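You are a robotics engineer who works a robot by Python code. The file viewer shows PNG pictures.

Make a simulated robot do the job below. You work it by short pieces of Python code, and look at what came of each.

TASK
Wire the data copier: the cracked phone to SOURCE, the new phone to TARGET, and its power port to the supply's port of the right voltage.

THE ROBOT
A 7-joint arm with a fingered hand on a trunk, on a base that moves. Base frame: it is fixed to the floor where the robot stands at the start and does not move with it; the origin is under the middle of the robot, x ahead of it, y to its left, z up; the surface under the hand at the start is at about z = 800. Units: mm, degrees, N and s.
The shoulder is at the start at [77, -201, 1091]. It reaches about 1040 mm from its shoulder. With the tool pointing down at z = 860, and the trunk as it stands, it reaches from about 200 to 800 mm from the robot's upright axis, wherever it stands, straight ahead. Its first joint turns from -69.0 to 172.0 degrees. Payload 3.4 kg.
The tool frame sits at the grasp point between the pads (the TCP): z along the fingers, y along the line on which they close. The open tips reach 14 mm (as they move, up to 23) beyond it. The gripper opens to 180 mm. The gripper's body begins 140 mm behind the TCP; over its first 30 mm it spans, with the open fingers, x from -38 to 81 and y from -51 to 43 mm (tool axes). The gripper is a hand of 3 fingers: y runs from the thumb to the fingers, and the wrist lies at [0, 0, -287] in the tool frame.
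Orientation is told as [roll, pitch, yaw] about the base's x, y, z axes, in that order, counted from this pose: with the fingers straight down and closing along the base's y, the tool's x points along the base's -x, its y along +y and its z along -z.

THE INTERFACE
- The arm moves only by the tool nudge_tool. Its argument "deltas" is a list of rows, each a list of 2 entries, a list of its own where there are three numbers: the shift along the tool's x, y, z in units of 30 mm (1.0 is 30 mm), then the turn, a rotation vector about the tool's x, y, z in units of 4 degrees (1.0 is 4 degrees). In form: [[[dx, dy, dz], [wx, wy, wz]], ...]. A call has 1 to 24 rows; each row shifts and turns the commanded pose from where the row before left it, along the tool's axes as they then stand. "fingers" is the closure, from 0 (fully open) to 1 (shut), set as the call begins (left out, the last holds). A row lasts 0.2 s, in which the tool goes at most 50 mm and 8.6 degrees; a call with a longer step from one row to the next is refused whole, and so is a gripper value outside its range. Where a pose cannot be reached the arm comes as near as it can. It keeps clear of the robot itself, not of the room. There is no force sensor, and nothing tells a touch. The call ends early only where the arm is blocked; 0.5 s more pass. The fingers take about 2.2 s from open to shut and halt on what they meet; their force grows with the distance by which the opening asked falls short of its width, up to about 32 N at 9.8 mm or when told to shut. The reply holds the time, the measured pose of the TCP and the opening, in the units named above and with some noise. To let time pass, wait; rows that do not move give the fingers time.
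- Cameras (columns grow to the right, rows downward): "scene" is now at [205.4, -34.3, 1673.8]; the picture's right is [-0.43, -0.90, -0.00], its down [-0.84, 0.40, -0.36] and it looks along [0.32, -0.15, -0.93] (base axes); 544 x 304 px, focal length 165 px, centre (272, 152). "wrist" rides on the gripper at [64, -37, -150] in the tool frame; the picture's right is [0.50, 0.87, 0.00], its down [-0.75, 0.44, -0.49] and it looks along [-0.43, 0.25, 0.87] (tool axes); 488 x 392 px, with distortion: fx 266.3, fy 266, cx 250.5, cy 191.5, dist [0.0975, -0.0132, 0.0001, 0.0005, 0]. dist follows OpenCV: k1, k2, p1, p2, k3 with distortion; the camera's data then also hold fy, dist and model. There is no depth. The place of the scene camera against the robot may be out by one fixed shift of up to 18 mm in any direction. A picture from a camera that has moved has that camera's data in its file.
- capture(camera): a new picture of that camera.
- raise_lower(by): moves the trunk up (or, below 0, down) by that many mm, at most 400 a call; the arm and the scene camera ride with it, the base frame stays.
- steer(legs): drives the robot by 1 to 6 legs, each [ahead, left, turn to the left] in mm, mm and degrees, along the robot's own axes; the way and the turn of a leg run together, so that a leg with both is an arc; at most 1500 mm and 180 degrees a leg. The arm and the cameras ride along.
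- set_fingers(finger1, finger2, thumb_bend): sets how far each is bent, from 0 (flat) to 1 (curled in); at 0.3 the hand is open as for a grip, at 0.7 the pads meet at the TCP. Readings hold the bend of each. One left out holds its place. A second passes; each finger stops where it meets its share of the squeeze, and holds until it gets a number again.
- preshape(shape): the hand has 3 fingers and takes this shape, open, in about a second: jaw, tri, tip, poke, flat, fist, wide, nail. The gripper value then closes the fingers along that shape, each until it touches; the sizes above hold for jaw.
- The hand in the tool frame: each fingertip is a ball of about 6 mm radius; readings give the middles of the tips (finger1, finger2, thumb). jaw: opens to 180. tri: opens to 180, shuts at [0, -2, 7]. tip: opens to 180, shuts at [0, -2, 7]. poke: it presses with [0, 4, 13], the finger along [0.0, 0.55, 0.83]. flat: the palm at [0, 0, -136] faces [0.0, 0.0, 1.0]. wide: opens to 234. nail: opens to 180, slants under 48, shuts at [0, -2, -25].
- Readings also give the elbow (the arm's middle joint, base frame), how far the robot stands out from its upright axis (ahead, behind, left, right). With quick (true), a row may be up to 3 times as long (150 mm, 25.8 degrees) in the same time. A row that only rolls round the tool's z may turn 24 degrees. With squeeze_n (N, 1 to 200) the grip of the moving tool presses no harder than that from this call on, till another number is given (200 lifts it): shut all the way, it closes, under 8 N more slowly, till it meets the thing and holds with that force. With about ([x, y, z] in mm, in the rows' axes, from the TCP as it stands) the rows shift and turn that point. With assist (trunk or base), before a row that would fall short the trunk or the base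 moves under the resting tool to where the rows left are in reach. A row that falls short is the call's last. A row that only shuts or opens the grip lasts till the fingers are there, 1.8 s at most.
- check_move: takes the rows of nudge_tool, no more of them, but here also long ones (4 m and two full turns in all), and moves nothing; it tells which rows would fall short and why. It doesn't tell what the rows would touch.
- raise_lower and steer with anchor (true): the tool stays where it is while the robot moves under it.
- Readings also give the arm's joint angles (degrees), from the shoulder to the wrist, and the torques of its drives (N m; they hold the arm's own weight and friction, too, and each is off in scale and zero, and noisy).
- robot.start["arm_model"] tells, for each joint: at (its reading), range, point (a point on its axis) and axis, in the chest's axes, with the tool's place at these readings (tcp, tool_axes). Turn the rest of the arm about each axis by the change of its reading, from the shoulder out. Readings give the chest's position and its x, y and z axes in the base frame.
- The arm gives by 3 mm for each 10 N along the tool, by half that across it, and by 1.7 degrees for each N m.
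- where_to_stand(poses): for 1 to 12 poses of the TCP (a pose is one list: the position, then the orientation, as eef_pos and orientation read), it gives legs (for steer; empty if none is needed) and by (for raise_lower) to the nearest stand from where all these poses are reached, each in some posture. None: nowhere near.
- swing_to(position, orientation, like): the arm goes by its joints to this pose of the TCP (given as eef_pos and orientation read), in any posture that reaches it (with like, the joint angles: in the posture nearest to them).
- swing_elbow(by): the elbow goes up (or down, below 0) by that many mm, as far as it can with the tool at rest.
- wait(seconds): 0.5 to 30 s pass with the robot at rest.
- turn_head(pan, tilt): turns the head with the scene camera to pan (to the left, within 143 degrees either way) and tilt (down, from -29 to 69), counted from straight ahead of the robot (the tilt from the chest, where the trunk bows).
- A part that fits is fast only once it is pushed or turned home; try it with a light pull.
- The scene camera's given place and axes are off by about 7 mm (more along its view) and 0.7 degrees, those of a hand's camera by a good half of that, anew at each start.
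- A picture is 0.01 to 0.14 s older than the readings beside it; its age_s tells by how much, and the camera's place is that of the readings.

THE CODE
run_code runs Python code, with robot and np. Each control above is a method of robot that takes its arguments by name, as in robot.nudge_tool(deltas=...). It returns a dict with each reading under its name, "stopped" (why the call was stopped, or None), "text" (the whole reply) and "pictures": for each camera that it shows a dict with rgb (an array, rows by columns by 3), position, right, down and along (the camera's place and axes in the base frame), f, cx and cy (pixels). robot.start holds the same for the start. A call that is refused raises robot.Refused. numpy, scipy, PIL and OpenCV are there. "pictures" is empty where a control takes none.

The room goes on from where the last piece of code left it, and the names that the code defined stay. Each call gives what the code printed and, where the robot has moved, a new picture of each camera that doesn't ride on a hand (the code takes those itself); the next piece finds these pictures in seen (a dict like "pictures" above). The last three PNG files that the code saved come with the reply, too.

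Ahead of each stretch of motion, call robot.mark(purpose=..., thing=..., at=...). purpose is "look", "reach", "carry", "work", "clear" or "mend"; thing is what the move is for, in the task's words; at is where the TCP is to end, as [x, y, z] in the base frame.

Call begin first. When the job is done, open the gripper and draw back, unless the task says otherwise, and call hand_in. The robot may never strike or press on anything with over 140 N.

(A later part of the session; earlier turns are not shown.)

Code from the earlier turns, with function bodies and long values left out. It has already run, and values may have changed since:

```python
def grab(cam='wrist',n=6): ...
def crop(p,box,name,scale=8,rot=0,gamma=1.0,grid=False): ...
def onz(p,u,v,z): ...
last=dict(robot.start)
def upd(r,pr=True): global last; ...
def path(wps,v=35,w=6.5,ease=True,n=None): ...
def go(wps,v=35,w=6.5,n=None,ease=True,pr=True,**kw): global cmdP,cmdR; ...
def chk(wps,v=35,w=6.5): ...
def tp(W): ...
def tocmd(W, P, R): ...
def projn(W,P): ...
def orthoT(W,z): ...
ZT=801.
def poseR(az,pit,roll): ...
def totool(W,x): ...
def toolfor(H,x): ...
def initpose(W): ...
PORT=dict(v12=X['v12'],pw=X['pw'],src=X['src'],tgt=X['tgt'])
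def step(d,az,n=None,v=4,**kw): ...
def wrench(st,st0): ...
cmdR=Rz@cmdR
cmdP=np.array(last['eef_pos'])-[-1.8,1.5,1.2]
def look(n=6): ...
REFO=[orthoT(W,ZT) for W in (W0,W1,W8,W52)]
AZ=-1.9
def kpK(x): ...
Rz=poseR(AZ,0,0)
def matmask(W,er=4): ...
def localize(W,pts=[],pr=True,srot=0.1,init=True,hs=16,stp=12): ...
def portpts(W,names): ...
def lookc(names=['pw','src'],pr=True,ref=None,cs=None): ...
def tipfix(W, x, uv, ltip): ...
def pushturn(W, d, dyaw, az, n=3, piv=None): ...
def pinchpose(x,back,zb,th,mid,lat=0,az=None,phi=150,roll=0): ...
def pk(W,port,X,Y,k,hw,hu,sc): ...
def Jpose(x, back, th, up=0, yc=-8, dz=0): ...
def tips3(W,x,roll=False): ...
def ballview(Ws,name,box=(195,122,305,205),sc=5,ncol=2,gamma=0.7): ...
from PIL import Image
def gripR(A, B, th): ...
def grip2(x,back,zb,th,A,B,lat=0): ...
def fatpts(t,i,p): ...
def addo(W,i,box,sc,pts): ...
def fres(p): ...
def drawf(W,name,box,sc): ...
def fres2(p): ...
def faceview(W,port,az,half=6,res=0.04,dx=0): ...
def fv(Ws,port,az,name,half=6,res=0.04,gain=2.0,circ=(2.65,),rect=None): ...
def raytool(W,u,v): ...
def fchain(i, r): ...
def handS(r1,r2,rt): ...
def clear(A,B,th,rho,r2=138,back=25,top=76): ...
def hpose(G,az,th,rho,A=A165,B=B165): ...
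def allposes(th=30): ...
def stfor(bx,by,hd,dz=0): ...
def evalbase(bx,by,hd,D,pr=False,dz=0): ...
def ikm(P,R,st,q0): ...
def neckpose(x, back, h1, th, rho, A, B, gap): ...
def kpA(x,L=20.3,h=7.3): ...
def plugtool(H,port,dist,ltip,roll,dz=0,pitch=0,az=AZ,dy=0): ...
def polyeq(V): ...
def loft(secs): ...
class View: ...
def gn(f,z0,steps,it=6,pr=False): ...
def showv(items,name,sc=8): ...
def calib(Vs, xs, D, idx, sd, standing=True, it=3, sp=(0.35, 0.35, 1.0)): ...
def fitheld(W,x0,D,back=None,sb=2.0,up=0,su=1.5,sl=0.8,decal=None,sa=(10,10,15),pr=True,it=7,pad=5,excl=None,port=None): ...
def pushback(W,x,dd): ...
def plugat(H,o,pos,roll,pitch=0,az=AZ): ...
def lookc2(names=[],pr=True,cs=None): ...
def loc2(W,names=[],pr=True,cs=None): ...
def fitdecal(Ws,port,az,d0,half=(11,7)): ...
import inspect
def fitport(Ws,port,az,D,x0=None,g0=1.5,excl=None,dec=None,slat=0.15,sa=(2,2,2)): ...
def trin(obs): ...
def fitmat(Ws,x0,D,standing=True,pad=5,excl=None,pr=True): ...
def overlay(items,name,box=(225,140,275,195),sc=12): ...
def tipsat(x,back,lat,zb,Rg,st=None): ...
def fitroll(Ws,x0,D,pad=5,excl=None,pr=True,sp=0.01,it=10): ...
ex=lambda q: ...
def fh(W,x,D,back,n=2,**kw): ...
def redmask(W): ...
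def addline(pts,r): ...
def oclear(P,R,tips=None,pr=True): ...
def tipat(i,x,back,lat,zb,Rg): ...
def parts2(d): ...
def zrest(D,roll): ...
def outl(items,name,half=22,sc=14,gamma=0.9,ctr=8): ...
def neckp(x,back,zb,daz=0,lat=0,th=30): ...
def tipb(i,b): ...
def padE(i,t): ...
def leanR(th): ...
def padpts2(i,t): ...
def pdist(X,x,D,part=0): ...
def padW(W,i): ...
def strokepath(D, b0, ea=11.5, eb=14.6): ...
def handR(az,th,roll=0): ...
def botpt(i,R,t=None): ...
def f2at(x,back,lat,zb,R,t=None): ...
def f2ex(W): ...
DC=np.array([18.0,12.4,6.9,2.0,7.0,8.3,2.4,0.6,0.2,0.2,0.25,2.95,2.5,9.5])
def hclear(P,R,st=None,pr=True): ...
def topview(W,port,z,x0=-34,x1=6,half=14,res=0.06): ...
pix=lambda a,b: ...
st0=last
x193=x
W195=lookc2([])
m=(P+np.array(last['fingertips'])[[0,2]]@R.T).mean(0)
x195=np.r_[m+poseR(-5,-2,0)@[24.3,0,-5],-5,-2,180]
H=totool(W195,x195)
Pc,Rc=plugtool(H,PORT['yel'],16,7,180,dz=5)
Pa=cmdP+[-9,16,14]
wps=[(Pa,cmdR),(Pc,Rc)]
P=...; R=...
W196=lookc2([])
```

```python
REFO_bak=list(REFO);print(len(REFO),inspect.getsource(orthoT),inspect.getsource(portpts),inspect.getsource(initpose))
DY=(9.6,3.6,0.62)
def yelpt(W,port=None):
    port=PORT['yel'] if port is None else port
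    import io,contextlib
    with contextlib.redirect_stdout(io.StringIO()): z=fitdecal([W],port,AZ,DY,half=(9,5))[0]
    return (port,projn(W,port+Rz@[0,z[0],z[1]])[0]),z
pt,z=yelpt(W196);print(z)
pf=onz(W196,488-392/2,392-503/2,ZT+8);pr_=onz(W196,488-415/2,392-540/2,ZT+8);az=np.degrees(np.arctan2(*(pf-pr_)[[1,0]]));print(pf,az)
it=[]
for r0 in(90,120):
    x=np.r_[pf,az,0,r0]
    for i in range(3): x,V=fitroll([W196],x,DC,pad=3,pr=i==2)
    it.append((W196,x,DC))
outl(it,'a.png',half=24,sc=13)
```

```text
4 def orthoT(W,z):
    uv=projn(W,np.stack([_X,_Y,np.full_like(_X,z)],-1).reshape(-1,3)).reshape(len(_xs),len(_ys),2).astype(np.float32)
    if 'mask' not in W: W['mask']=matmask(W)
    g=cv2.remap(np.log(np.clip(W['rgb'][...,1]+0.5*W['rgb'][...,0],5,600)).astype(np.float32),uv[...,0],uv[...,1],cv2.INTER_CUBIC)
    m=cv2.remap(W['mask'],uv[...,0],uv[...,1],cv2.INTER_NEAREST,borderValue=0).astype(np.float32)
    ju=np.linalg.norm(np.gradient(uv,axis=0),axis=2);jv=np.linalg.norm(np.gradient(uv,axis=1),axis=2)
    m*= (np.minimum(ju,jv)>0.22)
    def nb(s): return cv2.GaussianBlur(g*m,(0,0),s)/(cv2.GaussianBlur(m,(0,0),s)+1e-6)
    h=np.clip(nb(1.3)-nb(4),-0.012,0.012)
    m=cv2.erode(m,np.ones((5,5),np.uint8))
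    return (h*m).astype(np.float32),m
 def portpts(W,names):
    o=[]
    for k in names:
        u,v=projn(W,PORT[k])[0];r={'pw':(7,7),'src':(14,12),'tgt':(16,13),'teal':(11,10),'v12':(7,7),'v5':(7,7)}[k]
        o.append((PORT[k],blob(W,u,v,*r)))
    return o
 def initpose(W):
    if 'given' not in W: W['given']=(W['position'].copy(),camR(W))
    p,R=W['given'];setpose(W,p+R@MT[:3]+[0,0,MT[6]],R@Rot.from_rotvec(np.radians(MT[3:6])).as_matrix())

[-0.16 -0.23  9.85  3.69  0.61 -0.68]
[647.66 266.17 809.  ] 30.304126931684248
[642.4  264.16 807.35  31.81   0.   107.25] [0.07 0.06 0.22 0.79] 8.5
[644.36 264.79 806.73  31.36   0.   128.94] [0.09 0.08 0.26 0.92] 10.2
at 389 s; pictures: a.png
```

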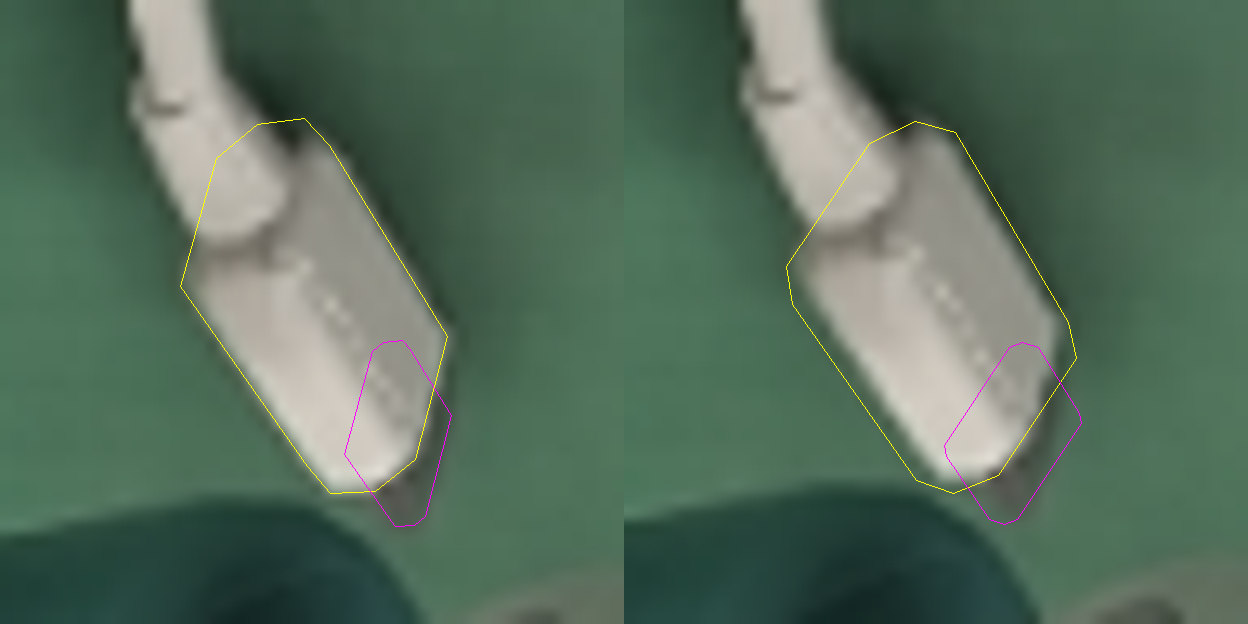

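```python
xC=it[0][1].copy()
print('gold phone edge',[onz(W196,488-u/2,392-v/2,ZT+18).round() for u,v in((0,560),(160,418),(130,365))])
tp3=[tipb(0,0.595),tipb(1,0.667),tipb(2,0.595)];stx={'fingertips':tp3}
def yclear(P,R,tips):
    t=np.array(tips);C,rad=handS(np.hypot(*t[0,:2]),np.hypot(*t[1,:2]),abs(t[2,1]));Y=(P+C@R.T-PORT['yel'])@Rz
    q=np.hypot(np.maximum(8-Y[:,0],0),np.maximum(np.abs(Y[:,1])-31,0))-8
    d=np.hypot(np.maximum(q,0),np.maximum(np.abs(Y[:,2]-2)-8.5,0))-rad;return d.min().round(1),int(d.argmin())
R13=handR(xC[3],13)
for l in(14,0,-7.5):
    P=f2at(xC,5,l,6.8,R13,tp3[1]);print(l,yclear(P,R13,tp3),[((P+botpt(i,R13,tp3[i]))-[0,0,ZT]).round(1) for i in(0,2)])
R=handR(xC[3],25.5);P=f2at(xC,4.5,-7.5,7,R,tp3[1])
for r,z in((14,7),(30,10),(45,12),(61,13),(85,8),(104,1)): print(r,yclear(P,R,[tipb(0,.7),np.array([-r*.866,r*.5,z]),tipb(2,.7)]),end='; ')
Ph=f2at(xC,6,14.5,22,R13,tp3[1]);wps=[(Ph+[-10,-5,14],R13),(Ph,R13)]
print();print([yclear(P,R,tp3)[0] for P,R in path(wps,12,5)]);chk(wps,12,5)
```

```text
gold phone edge [array([605., 374., 819.]), array([693., 379., 819.]), array([751., 427., 819.])]
14 (np.float64(23.7), 16) [array([586.6, 280.9,  -1.2]), array([617.9, 230.5,  -1.2])]
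0 (np.float64(12.4), 16) [array([594. , 269. ,  -1.2]), array([625.3, 218.6,  -1.2])]
-7.5 (np.float64(7.5), 16) [array([598. , 262.6,  -1.2]), array([629.2, 212.3,  -1.2])]
14 (np.float64(11.7), 15); 30 (np.float64(1.0), 15); 45 (np.float64(-5.7), 14); 61 (np.float64(-3.5), 15); 85 (np.float64(8.3), 14); 104 (np.float64(20.4), 14); 
[np.float64(23.4), np.float64(26.5), np.float64(29.5), np.float64(31.5), np.float64(32.8), np.float64(33.6), np.float64(33.5), np.float64(33.6), np.float64(32.8), np.float64(27.5), np.float64(25.1)]
every row is in reach
fingertips at the last pose, as now bent (base frame): [[611.0, 270.0, 829.0], [665.0, 297.0, 836.0], [614.0, 264.0, 828.0]]
at 389 s; pictures: scene
```

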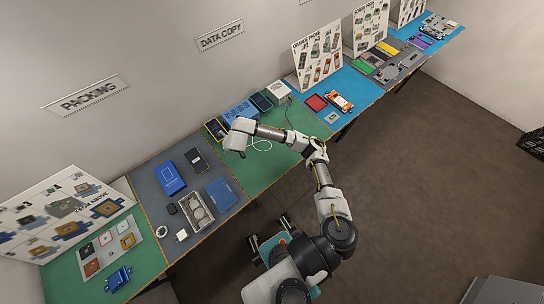

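```python
robot.mark(purpose='mend',thing='white cable USB-C plug (fell on the mat; lay it flat and grip it anew)',at=Ph.round().tolist())
upd(robot.set_fingers(finger1=0.595,finger2=0.667,thumb_bend=0.595))
go([tocmd(W196,*w) for w in wps],v=12,w=5)
def locy(W,pr=True):
    initpose(W);localize(W,pr=False);pp=[]
    try:
        pt,z=yelpt(W)
        if abs(z[2]-9.6)<0.7 and abs(z[3]-3.6)<0.6: pp=[pt]
    except Exception as e: print('no port')
    localize(W,pp,init=False,pr=pr);return W
W197=locy(look(8))
x=xC.copy()
for i in range(3): x,V=fitroll([W197],x,DC,pad=3,pr=i==2,excl=f2ex(W197))
x197=x
P,R=tp(W197);print([((P+botpt(i,R)-x197[:3])@poseR(x197[3],0,0)+[0,0,6.2]).round(1) for i in range(3)])
Image.fromarray(np.clip(W197['rgb'],0,255).astype(np.uint8)).rotate(180).resize((976,784),Image.BICUBIC).save('a.png')
outl([(W197,x197,DC)],'b.png',half=26,sc=12)
```

```text
t 390.3 stop None P [620.1 233.3 855.6] dP [-0.3   2.27 -1.76] dR [-0.11  0.35  0.11] q [75.2, 30.5, -51.2, 102.1, -132.8, 93.1, 160.5] bend [0.59, 0.65, 0.59] tips [[27.6, 14.8, 6.7], [-15.2, 7.8, 7.3], [-0.1, -29.5, 6.0]]
t 393.1 stop None P [614.  265.3 834.3] dP [-0.5   1.82 -1.03] dR [-0.27  0.48  0.17] q [82.0, 21.8, -54.7, 78.2, -115.3, 99.5, 123.8] bend [0.59, 0.66, 0.59] tips [[27.6, 14.8, 6.7], [-13.0, 7.8, 8.0], [-0.7, -30.8, 6.8]]
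loc n 0 [ 0.89  0.18  1.11 -0.01 -0.   -0.  ] mat res None pt res [[-0.0, 0.0]] vs cmd [ 0.19  0.4  -0.74]
[642.6  263.76 807.26  30.43   0.   113.53] [0.07 0.07 0.22 0.63] 6.9
[array([-41.5,  44.1,  14.3]), array([-3.6, 15. , 20.8]), array([-38.3, -16.8,  14.2])]
at 393 s; pictures: scene, a.png, b.png
```

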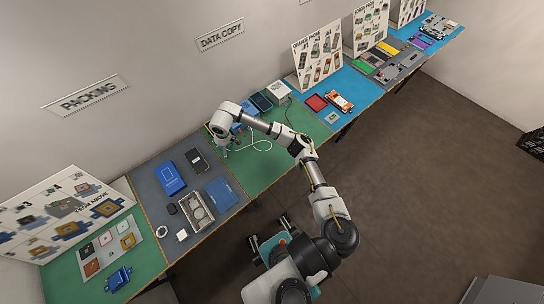

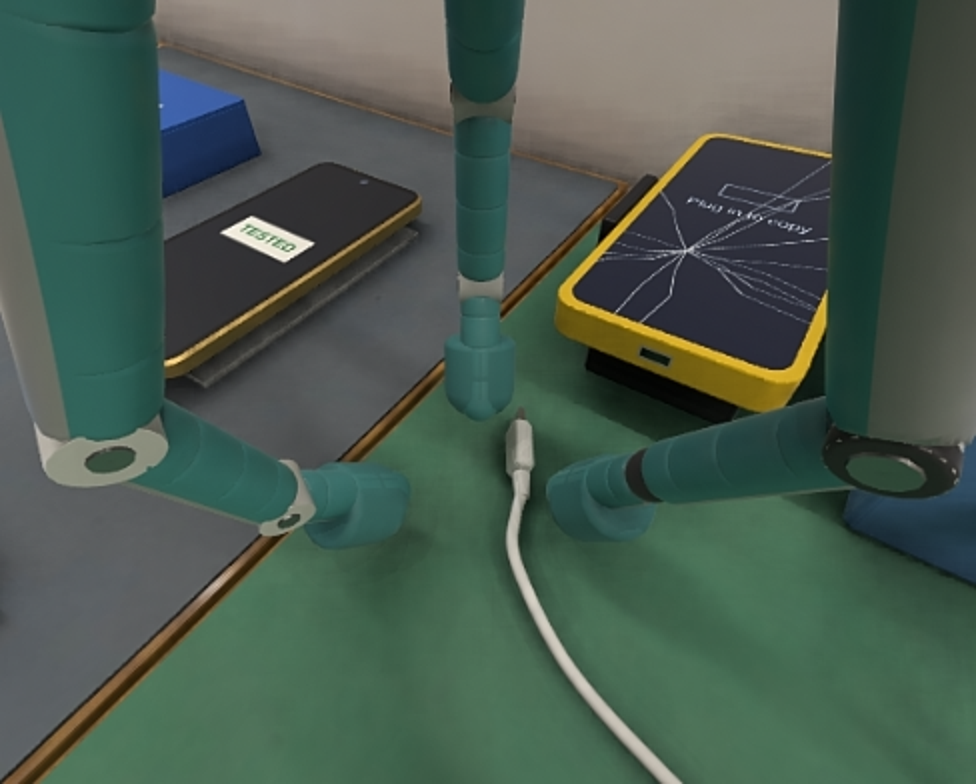

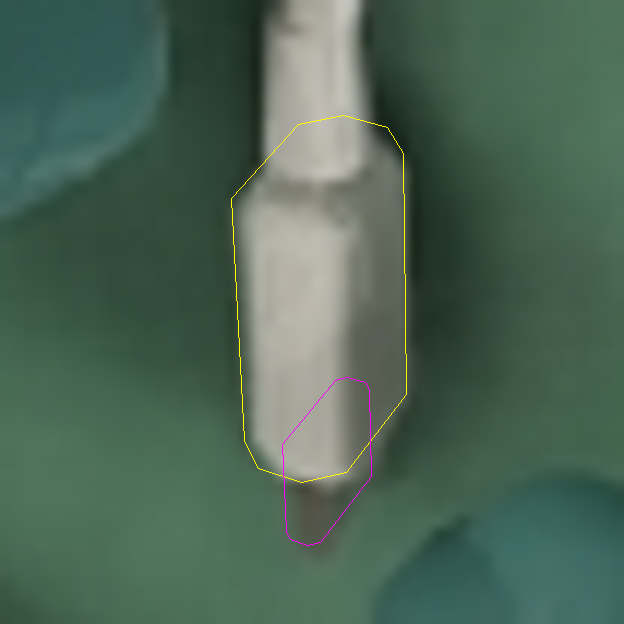

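```python
R13=handR(x197[3]+1,13)
wp=[f2at(x197,6.5,l,z,R13) for l,z in((14.0,6.3),(9.5,6.8),(3,6.7),(-7.3,6.7))]
go([tocmd(W197,wp[0],R13)],v=5,w=3)
go([tocmd(W197,P,R13) for P in wp[1:]],v=3.2)
W198=locy(look(8))
ballview(['W197','W198'],'b.png',box=(170,80,330,240),sc=5)
P,R=tp(W198);print([((P+botpt(i,R)-x197[:3])@poseR(x197[3],0,0)+[0,0,x197[2]-ZT]).round(1) for i in range(3)]);print(wrench(last,W197['st']))
it=[]
for daz in(0,8):
    x=x197.copy();x[:3]+=poseR(x[3],0,0)@[1,-7.5,0];x[5]=178;x[3]+=daz
    for i in range(3): x,V=fitroll([W198],x,DC,pad=3,pr=i==2,excl=f2ex(W198))
    it.append((W198,x,DC))
outl(it,'a.png',half=22,sc=14,ctr=16)
```

```text
t 394.4 stop None P [611.9 263.6 818.7] dP [-0.53  2.32 -2.05] dR [-0.17  0.28  0.13] q [80.6, 22.6, -55.2, 79.4, -116.2, 98.3, 124.5] bend [0.59, 0.66, 0.59] tips [[27.6, 14.8, 6.7], [-13.0, 7.8, 8.0], [-0.7, -30.8, 6.8]]
t 396.5 stop None P [623.1 244.8 820. ] dP [-0.12  1.88 -1.15] dR [-0.17  0.28  0.13] q [81.0, 23.5, -54.8, 77.0, -115.9, 97.6, 121.6] bend [0.59, 0.66, 0.59] tips [[27.6, 14.8, 6.7], [-13.0, 7.8, 8.0], [-0.7, -30.8, 6.8]]
loc n 0 [ 0.76  0.44  1.22 -0.01 -0.   -0.  ] mat res None pt res [[-0.0, 0.0]] vs cmd [-0.52  0.33 -0.28]
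[array([-44.7,  22.4,   0.4]), array([-7.1, -7. ,  7.2]), array([-42.1, -38.6,   0.7])]
[-0.38 -0.36  1.08]
[647.03 258.02 804.93  30.72   0.   173.02] [0.08 0.09 0.27 1.04] 8.2
[646.28 257.93 805.45  31.38   0.   195.56] [0.1  0.09 0.3  1.41] 8.4
at 396 s; pictures: scene, b.png, a.png
```

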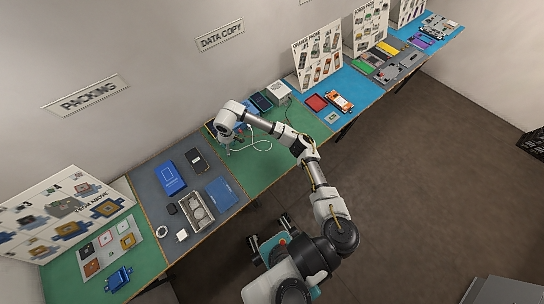

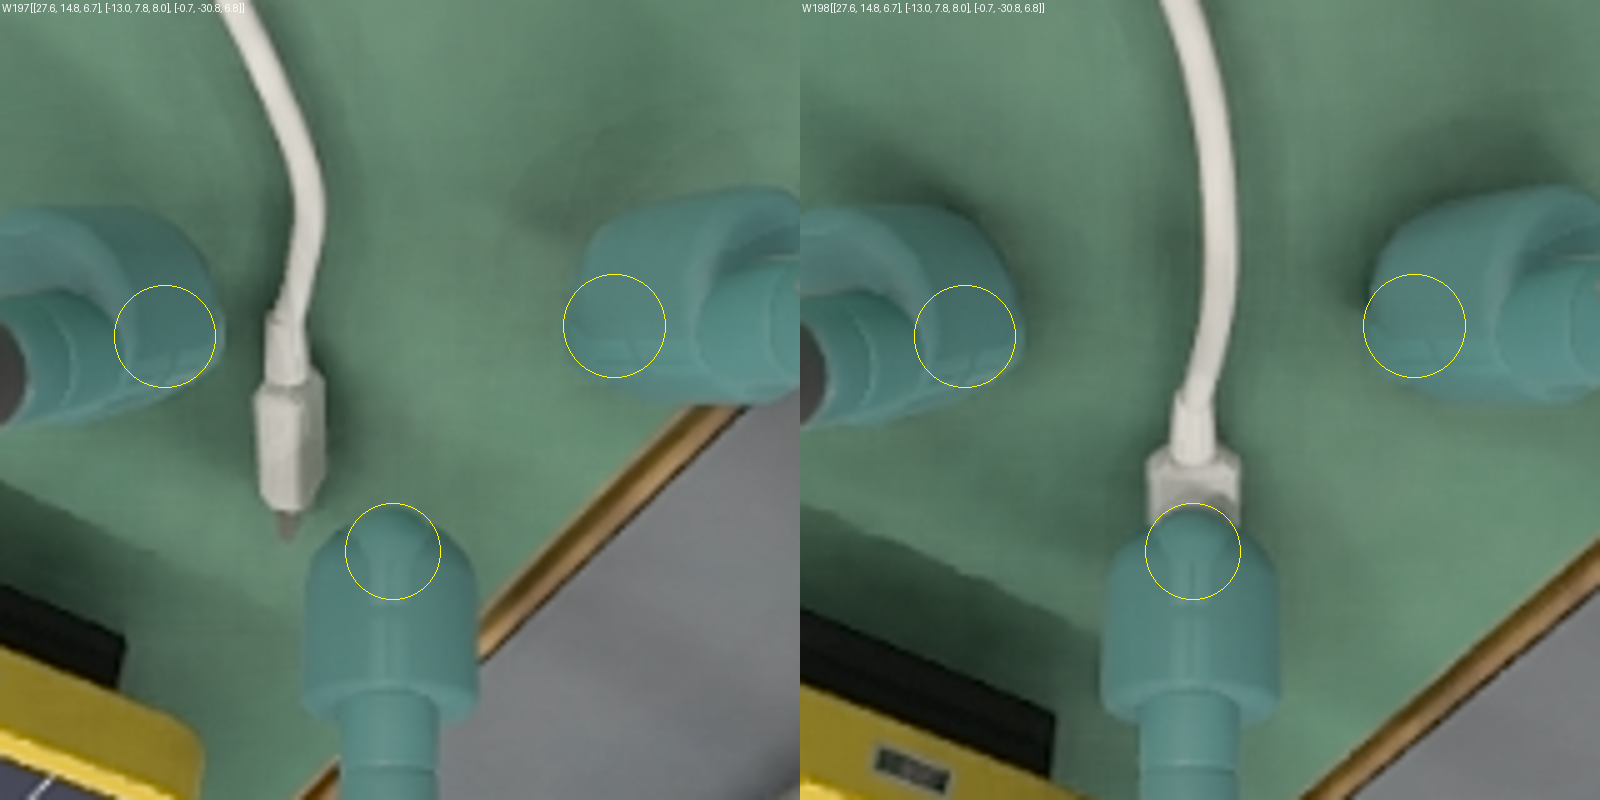

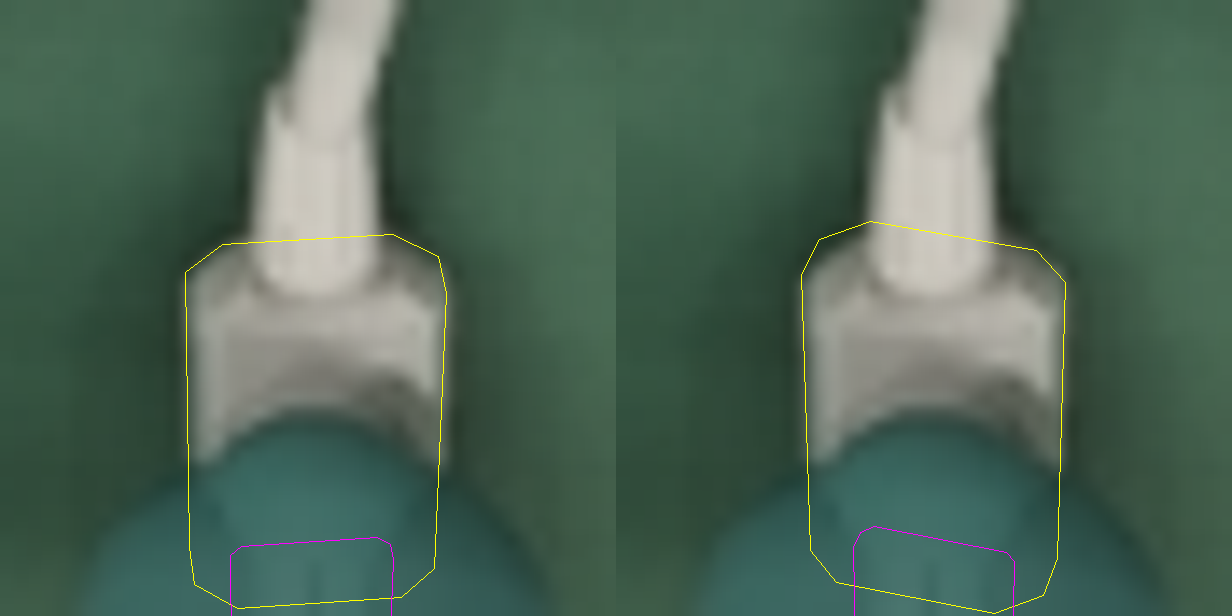

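```python
x198=it[0][1].copy();x198[5]=180;x198[2]=ZT+3.45;x198[:2]+=poseR(30.8,0,0)[:2,0]*0.4;x198[3]=30.9
upd(robot.set_fingers(finger1=0.682,thumb_bend=0.682))
W199=locy(look(8));Rp=poseR(x198[3],0,0)
for th in(22,24,26,28):
    R=handR(x198[3]+1,th);P=f2at(x198,4,0,7.2,R)
    print(th,'rear bottoms',[((P+botpt(i,R))[2]-ZT).round(1) for i in(0,2)],'balls',((P+np.array(last['fingertips'])[[0,2]]@R.T-x198[:3])@Rp).round(1).tolist(),'closed mid',((P+R@(tipb(0,.695)+tipb(2,.695))/2-x198[:3])@Rp).round(1))
ballview(['W198','W199'],'b.png',box=(190,110,310,230),sc=6)
```

```text
t 397.4 stop None P [623.2 244.6 820. ] dP [-0.02  1.68 -1.15] dR [-0.17  0.28  0.13] q [81.1, 23.5, -54.8, 77.0, -115.9, 97.6, 121.6] bend [0.67, 0.66, 0.68] tips [[10.2, 6.5, 7.6], [-13.0, 7.8, 8.0], [0.6, -11.4, 8.1]]
loc n 0 [ 0.95  0.05  1.29 -0.01 -0.   -0.  ] mat res None pt res [[-0.0, 0.0]] vs cmd [-0.2  -0.14 -0.22]
22 rear bottoms [np.float64(-2.7), np.float64(-3.4)] balls [[-27.3, 10.1, 4.1], [-27.3, -10.2, 3.4]] closed mid [-25.8  -0.6   6.1]
24 rear bottoms [np.float64(-3.6), np.float64(-4.3)] balls [[-27.0, 10.1, 3.3], [-27.0, -10.2, 2.6]] closed mid [-25.6  -0.6   5.3]
26 rear bottoms [np.float64(-4.5), np.float64(-5.2)] balls [[-26.6, 10.1, 2.5], [-26.6, -10.2, 1.8]] closed mid [-25.4  -0.6   4.6]
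28 rear bottoms [np.float64(-5.3), np.float64(-6.1)] balls [[-26.3, 10.1, 1.7], [-26.3, -10.2, 1.0]] closed mid [-25.1  -0.6   3.8]
at 397 s; pictures: scene, b.png
```

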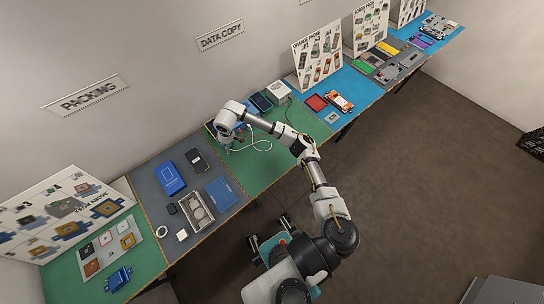

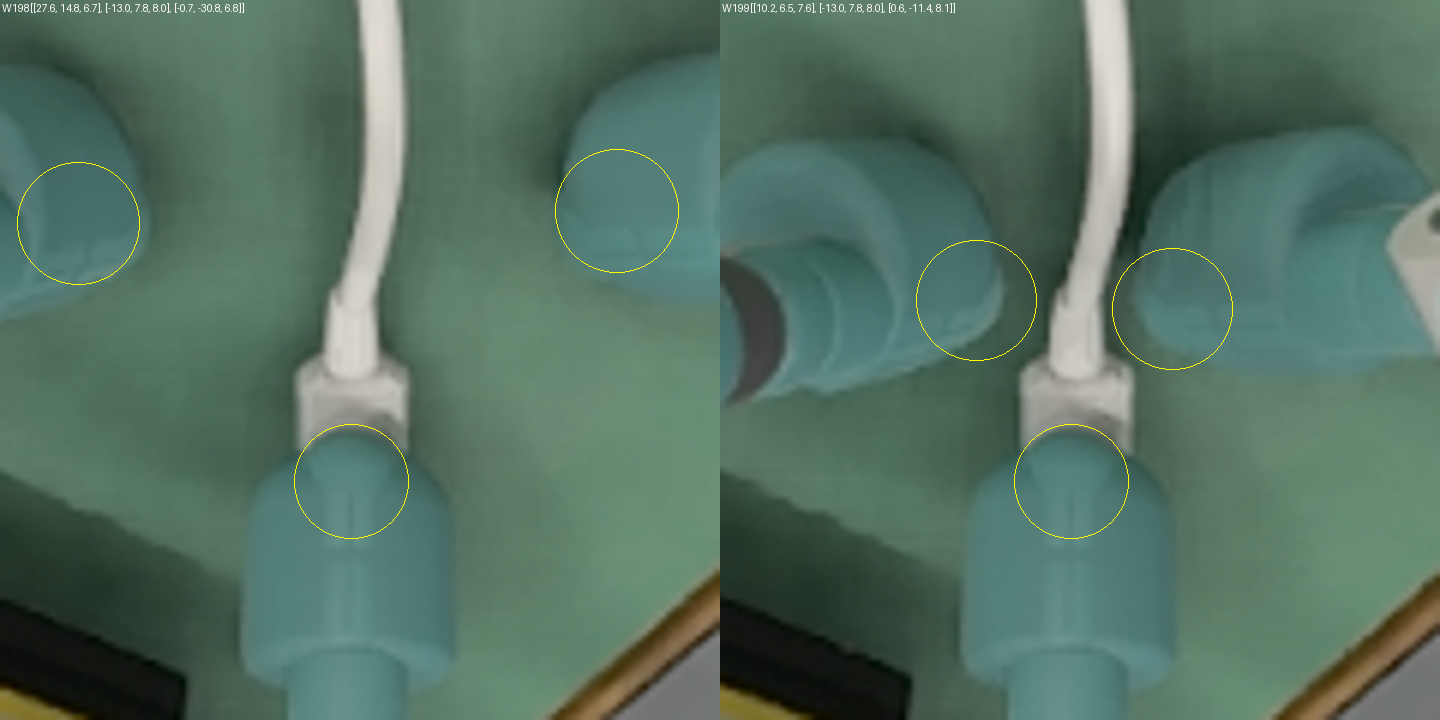

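```python
wp=[]
for th,bk,z in((19.5,5,7.4),(26,2.2,7.0)):
    R=handR(x198[3]+1,th);wp.append(tocmd(W199,f2at(x198,bk,0.3,z,R),R))
st0=last
go(wp,v=3,w=3,squeeze_n=7)
W200=locy(look(8))
x=x198.copy()
for i in range(2): x,V=fitroll([W200],x,DC,pad=3,pr=i==1,excl=f2ex(W200))
x200=x;tips3(W200,x200);print(wrench(last,st0))
P,R=tp(W200);print([(P+botpt(i,R))[2].round(1)-ZT for i in range(3)])
ballview(['W200','W193'],'b.png',box=(190,110,310,230),sc=6);outl([(W200,x200,DC),(W200,x198,DC)],'a.png',half=22,sc=13,ctr=16)
```

```text
t 399.1 stop None P [625.9 247.2 817.2] dP [-2.13  0.9   0.96] dR [-0.42  0.36 -0.2 ] q [74.2, 30.0, -51.2, 88.1, -117.3, 86.2, 123.0] bend [0.68, 0.66, 0.68] tips [[9.2, 4.3, 6.8], [-13.0, 7.8, 8.0], [0.5, -11.2, 7.3]]
loc n 0 [ 0.05  0.72  0.56 -0.01  0.   -0.  ] mat res None pt res [[0.0, 0.0]] vs cmd [-2.02 -0.2   2.3 ]
[647.37 258.23 804.45  30.9    0.   180.  ] [0.13 0.13 0.39 1.47] 16.3
f1,f2,thumb in plug frame [[-26.9, 8.9, 5.4], [-7.4, 1.0, 13.6], [-26.6, -8.9, 4.9]] over mat [ 8.9 17.   8.3]
[ 2.22  1.39 -3.23]
[np.float64(-1.6000000000000227), np.float64(9.5), np.float64(-2.1000000000000227)]
at 399 s; pictures: scene, b.png, a.png
```

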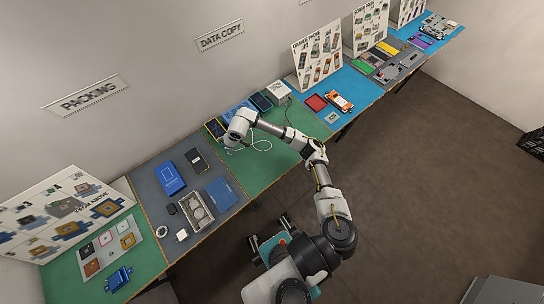

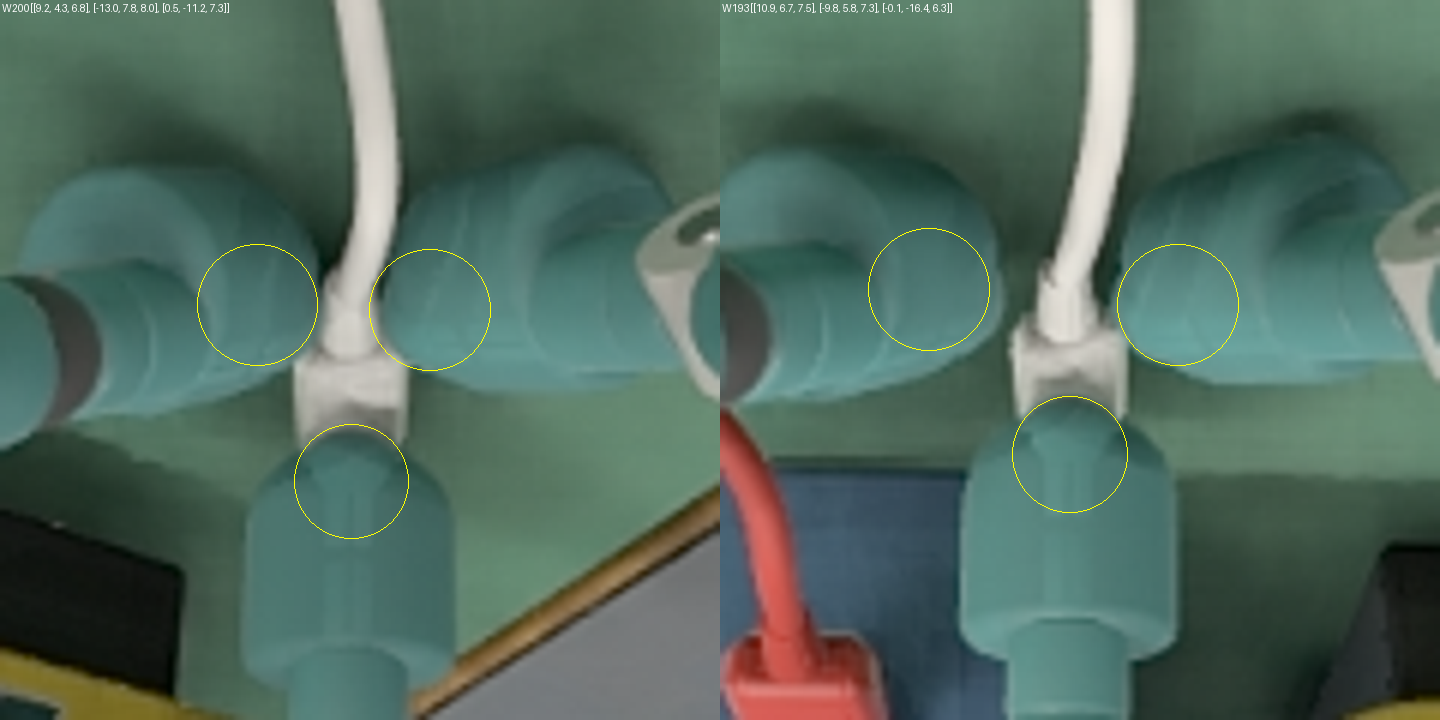

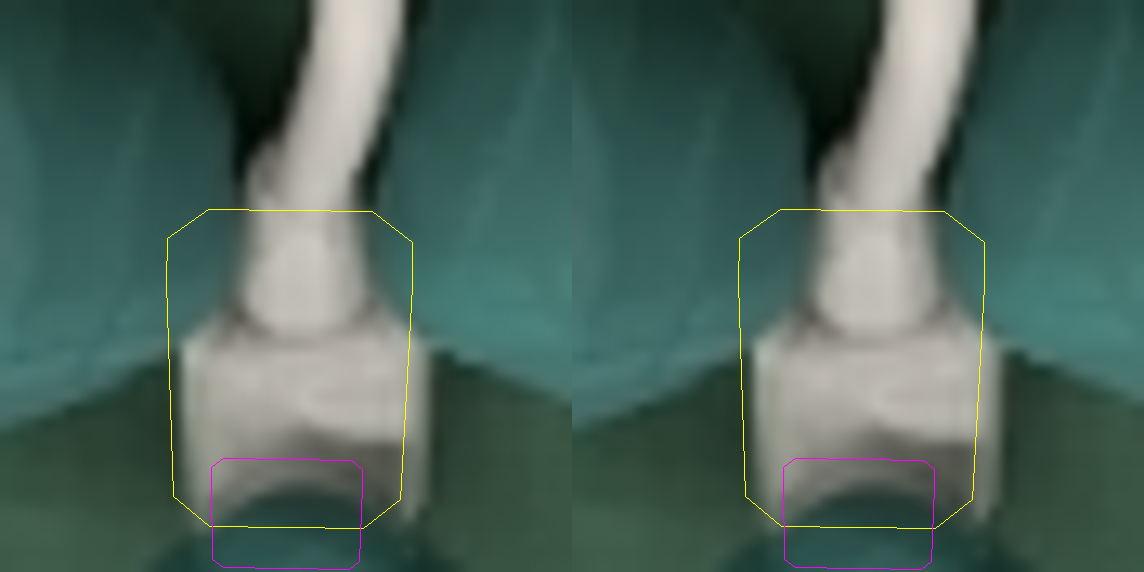

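```python
step([3.2,0.6,-0.2],31,n=2,squeeze_n=7)
W201=locy(look(8));tips3(W201,x200);print(wrench(last,st0))
upd(robot.set_fingers(finger1=0.76,thumb_bend=0.76))
W202=locy(look(8))
tips3(W202,x200);print(wrench(last,st0))
ballview(['W201','W202','W195'],'b.png',box=(200,120,300,220),sc=6,ncol=3)
```

```text
t 400.2 stop None P [629.  248.5 816. ] dP [-1.46  0.04 -0.04] dR [-0.42  0.36 -0.2 ] q [74.4, 29.6, -51.3, 87.7, -117.4, 86.2, 123.0] bend [0.68, 0.66, 0.68] tips [[10.0, 6.5, 7.6], [-13.0, 7.8, 8.0], [-0.9, -12.4, 8.1]]
loc n 0 [ 0.31 -0.47  0.32 -0.   -0.    0.  ] mat res None pt res [[-0.0, 0.0]] vs cmd [-2.64 -0.29  2.9 ]
f1,f2,thumb in plug frame [[-23.6, 12.0, 5.3], [-4.8, 1.9, 13.9], [-23.1, -9.8, 4.9]] over mat [ 8.7 17.4  8.3]
[ 2.77  2.04 -4.73]
t 401.2 stop None P [629.5 250.  815.8] dP [-0.96  1.54 -0.24] dR [-0.42  0.36 -0.1 ] q [74.3, 29.6, -51.3, 87.6, -117.5, 86.0, 122.9] bend [0.7, 0.66, 0.69] tips [[5.9, 4.8, 6.0], [-13.2, 8.4, 6.5], [-0.1, -7.1, 7.4]]
loc n 0 [ 0.5   0.    1.05 -0.01 -0.   -0.  ] mat res None pt res [[-0.0, 0.0]] vs cmd [-1.61 -0.33  1.46]
f1,f2,thumb in plug frame [[-21.0, 7.9, 6.4], [-4.2, 1.8, 14.0], [-20.9, -5.4, 4.9]] over mat [ 9.9 17.5  8.4]
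[-1.    1.65 -2.2 ]
at 401 s; pictures: scene, b.png
```

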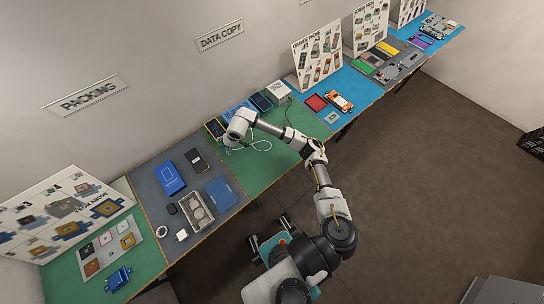

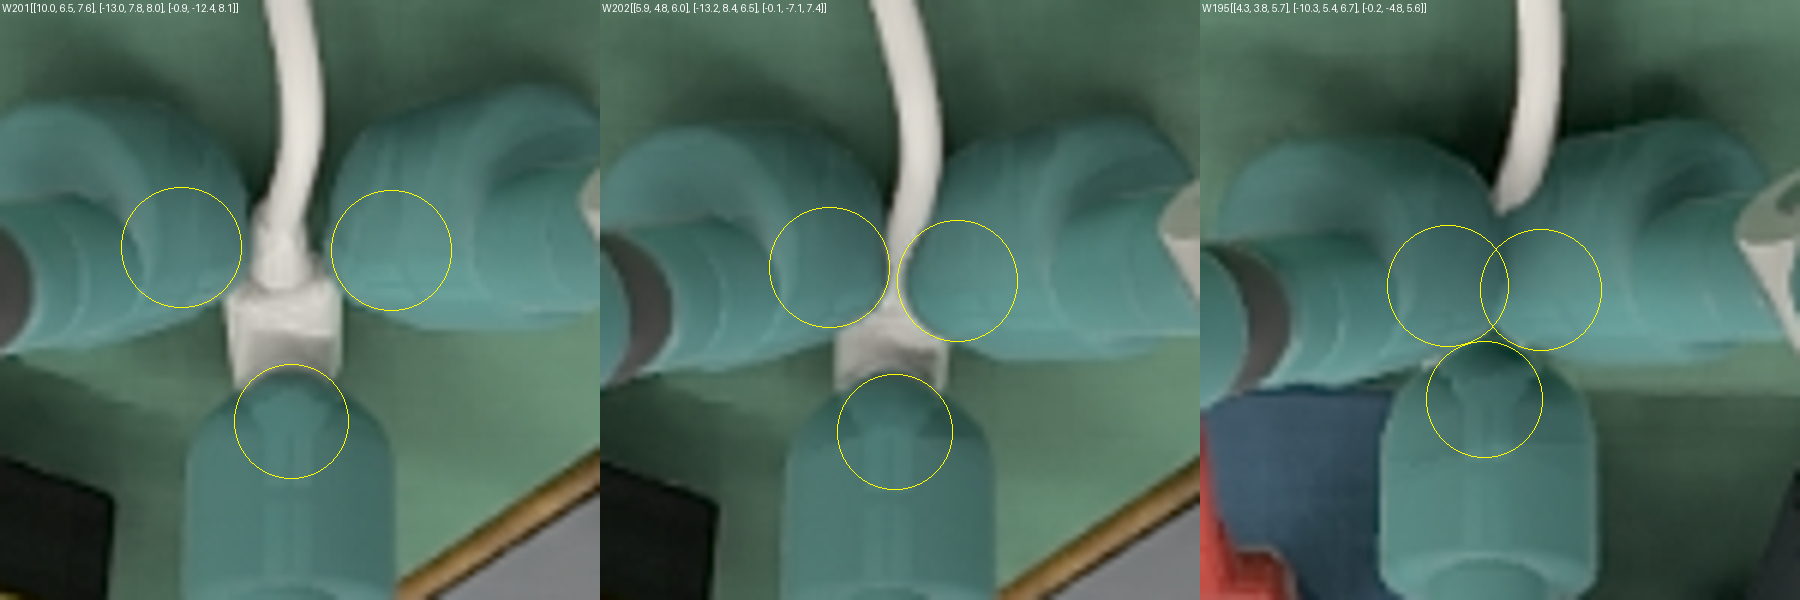

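```python
import inspect
from PIL import Image
W=look(8);W203=W
Image.fromarray(np.clip(W['rgb'],0,255).astype(np.uint8)).resize((1464,1176),Image.LANCZOS).save('w.png')
print(x200,DC,ex)
```

```text
[647.37 258.23 804.45  30.9    0.   180.  ] [18.   12.4   6.9   2.    7.    8.3   2.4   0.6   0.2   0.2   0.25  2.95  2.5   9.5 ] <function <lambda> at 0x7fd0031ffce0>
at 401 s; pictures: w.png
```

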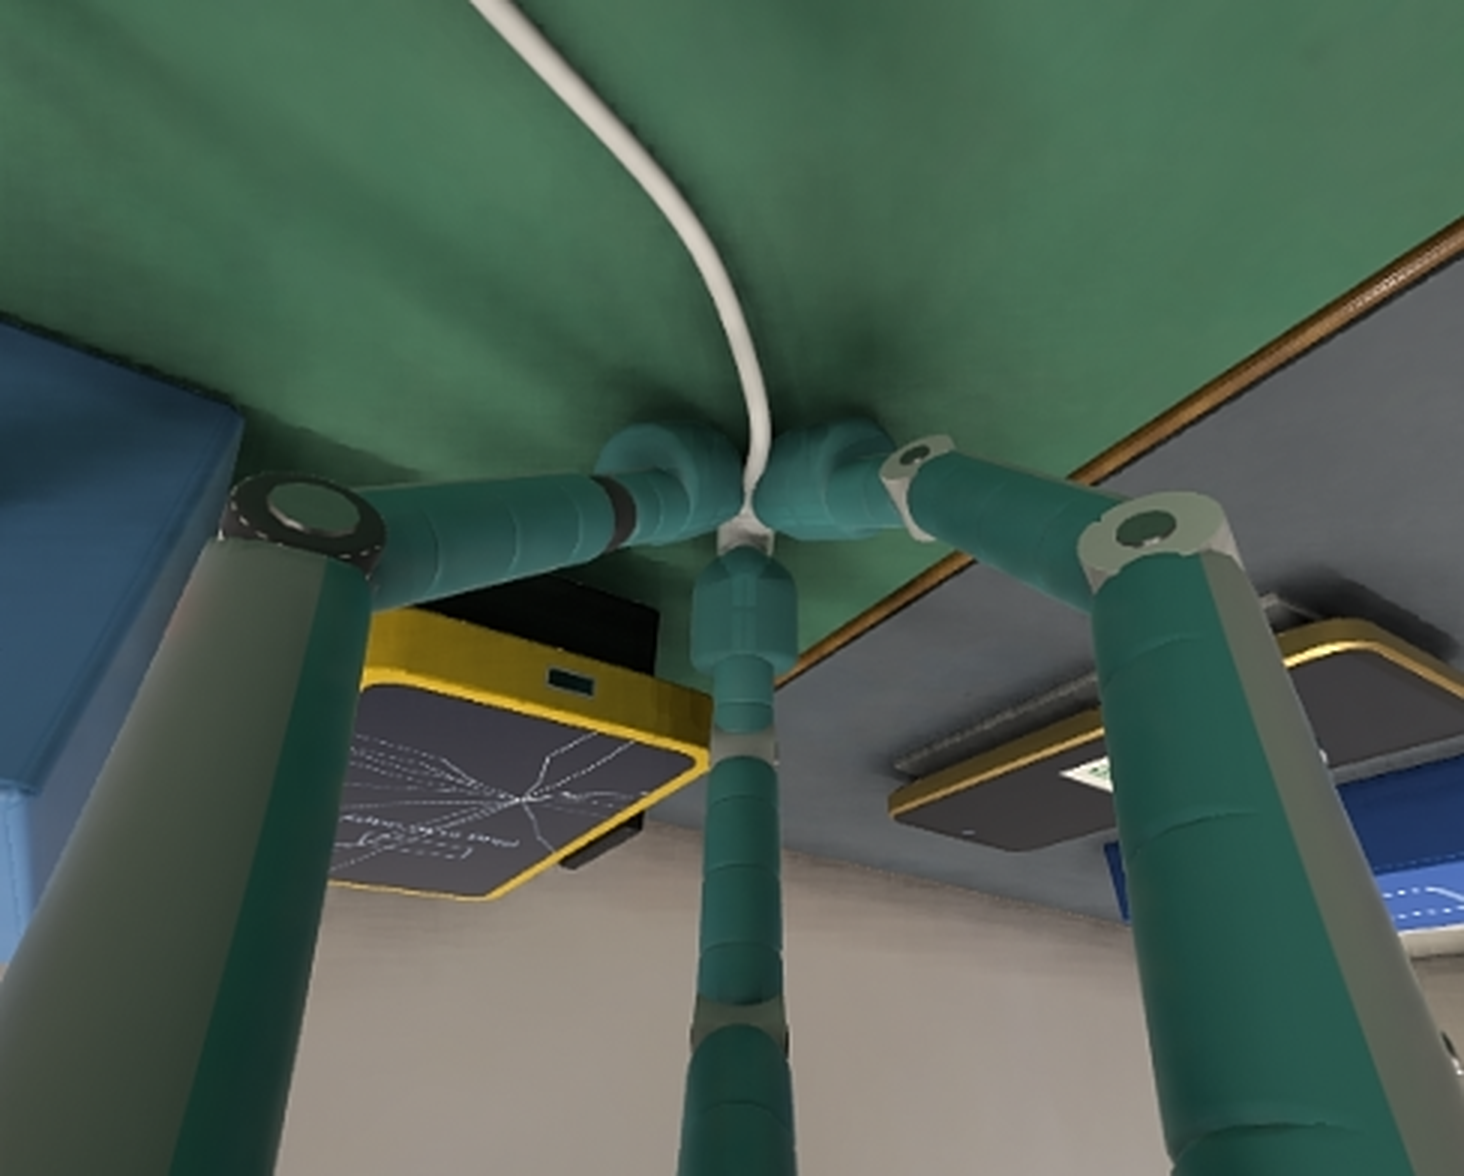

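```python
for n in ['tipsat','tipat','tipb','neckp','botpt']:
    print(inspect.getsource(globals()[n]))
locy(W203)
P,R=tp(W203);print(P,P-cmdP)
for b in [0,10,15,20,25,30]:
    for f in [0.45,0.5]:
        t=np.array(last['fingertips']);t[1]=tipat(1,f) if True else 0
        print(b,f,yclear(P+poseR(31,0,0)@[-b,0,3],R,t))
```

```text
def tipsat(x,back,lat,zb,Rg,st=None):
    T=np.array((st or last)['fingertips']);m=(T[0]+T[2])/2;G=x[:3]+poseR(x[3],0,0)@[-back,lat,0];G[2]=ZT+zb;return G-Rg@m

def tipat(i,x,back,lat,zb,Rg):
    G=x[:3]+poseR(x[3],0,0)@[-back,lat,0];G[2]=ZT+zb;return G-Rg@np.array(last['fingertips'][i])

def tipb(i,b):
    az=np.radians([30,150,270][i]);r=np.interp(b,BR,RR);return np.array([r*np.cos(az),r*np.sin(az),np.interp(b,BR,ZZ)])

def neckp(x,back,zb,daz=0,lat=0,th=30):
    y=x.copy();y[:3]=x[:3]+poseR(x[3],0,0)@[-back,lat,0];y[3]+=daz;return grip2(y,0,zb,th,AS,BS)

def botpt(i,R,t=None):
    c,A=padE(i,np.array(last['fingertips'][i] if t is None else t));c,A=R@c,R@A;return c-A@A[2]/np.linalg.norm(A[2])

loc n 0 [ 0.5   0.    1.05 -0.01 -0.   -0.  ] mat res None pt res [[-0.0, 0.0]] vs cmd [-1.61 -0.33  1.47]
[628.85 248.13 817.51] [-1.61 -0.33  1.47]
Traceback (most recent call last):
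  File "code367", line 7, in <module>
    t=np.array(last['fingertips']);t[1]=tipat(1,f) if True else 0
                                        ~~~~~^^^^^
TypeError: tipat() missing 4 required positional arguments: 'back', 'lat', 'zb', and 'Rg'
at 401 s; pictures: none, as the robot has not moved
```

```python
for b in [0,10,15,20,25,30]:
    o=[]
    for f in [0.66,0.5,0.45,0.4]:
        t=np.array(last['fingertips']);t[1]=tipb(1,f)
        o.append(yclear(P+poseR(31,0,0)@[-b,0,3],R,t))
    print(b,o)
print(wrench(last,st0))
# final insertion pose preview
H0=totool(W203,x200+[2,1,0,0,0,0])
for d in (14,4,-7):
    Pp,Rp=plugtool(H0,PORT['yel'],d,7,180)
    for f in [0.5,0.45,0.4,0.3]:
        t=np.array(last['fingertips']);t[1]=tipb(1,f);print(d,f,Pp,yclear(Pp,Rp,t))
```

```text
0 [(np.float64(8.6), 15), (np.float64(-4.2), 15), (np.float64(0.4), 14), (np.float64(5.7), 14)]
10 [(np.float64(17.0), 15), (np.float64(-4.2), 14), (np.float64(-4.3), 14), (np.float64(0.5), 14)]
15 [(np.float64(21.2), 15), (np.float64(-2.0), 14), (np.float64(-4.7), 14), (np.float64(-1.9), 14)]
20 [(np.float64(25.4), 15), (np.float64(1.2), 14), (np.float64(-3.5), 14), (np.float64(-3.3), 14)]
25 [(np.float64(29.6), 15), (np.float64(5.0), 14), (np.float64(-1.0), 14), (np.float64(-3.2), 14)]
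30 [(np.float64(33.8), 15), (np.float64(9.2), 14), (np.float64(2.4), 14), (np.float64(-1.8), 14)]
[-1.    1.65 -2.2 ]
14 0.5 [623.45 232.58 854.26] (np.float64(8.7), 13)
14 0.45 [623.45 232.58 854.26] (np.float64(14.3), 13)
14 0.4 [623.45 232.58 854.26] (np.float64(19.9), 13)
14 0.3 [623.45 232.58 854.26] (np.float64(31.2), 13)
4 0.5 [633.44 232.25 854.26] (np.float64(8.7), 13)
4 0.45 [633.44 232.25 854.26] (np.float64(14.3), 13)
4 0.4 [633.44 232.25 854.26] (np.float64(19.9), 13)
4 0.3 [633.44 232.25 854.26] (np.float64(28.1), 26)
-7 0.5 [644.44 231.89 854.26] (np.float64(8.7), 13)
-7 0.45 [644.44 231.89 854.26] (np.float64(14.3), 13)
-7 0.4 [644.44 231.89 854.26] (np.float64(17.1), 26)
-7 0.3 [644.44 231.89 854.26] (np.float64(17.1), 26)
at 401 s; pictures: none, as the robot has not moved
```

```python
x203=x200+[2,1,0,0,0,0]
for xx in (625,620,615,610,605):
  for az in (15,5,-1.9):
    Pp,Rp=toolfor(H0,np.r_[xx,238,x203[2]+3,az,0,180]);o=[]
    for f in [0.66,0.55,0.5,0.45,0.42]:
        t=np.array(last['fingertips']);t[1]=tipb(1,f);o.append(float(yclear(Pp,Rp,t)[0]))
    print(xx,az,Pp,o)
S=grab('scene',8);crop(S,(180,60,330,190),'s.png',scale=8)
```

```text
625 15 [602.22 232.95 820.51] [31.9, 12.6, 3.7, -4.4, -8.5]
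625 5 [601.69 236.98 820.51] [31.7, 11.5, 2.3, -6.1, -9.5]
625 -1.9 [601.74 239.79 820.51] [31.5, 11.2, 1.9, -6.7, -9.5]
620 15 [597.22 232.95 820.51] [36.9, 17.6, 8.7, 0.6, -4.0]
620 5 [596.69 236.98 820.51] [36.7, 16.5, 7.3, -1.2, -5.9]
620 -1.9 [596.74 239.79 820.51] [36.5, 16.2, 6.9, -1.7, -6.4]
615 15 [592.22 232.95 820.51] [41.9, 22.6, 13.7, 5.6, 0.9]
615 5 [591.69 236.98 820.51] [41.7, 21.5, 12.3, 3.8, -1.0]
615 -1.9 [591.74 239.79 820.51] [41.5, 21.2, 11.9, 3.3, -1.6]
610 15 [587.22 232.95 820.51] [46.9, 27.6, 18.7, 10.6, 5.8]
610 5 [586.69 236.98 820.51] [46.7, 26.5, 17.3, 8.8, 3.9]
610 -1.9 [586.74 239.79 820.51] [46.5, 26.2, 16.9, 8.3, 3.3]
605 15 [582.22 232.95 820.51] [51.9, 32.6, 23.7, 15.6, 10.8]
605 5 [581.69 236.98 820.51] [51.7, 31.5, 22.3, 13.8, 8.9]
605 -1.9 [581.74 239.79 820.51] [51.5, 31.2, 21.9, 13.3, 8.3]
at 401 s; pictures: s.png
```

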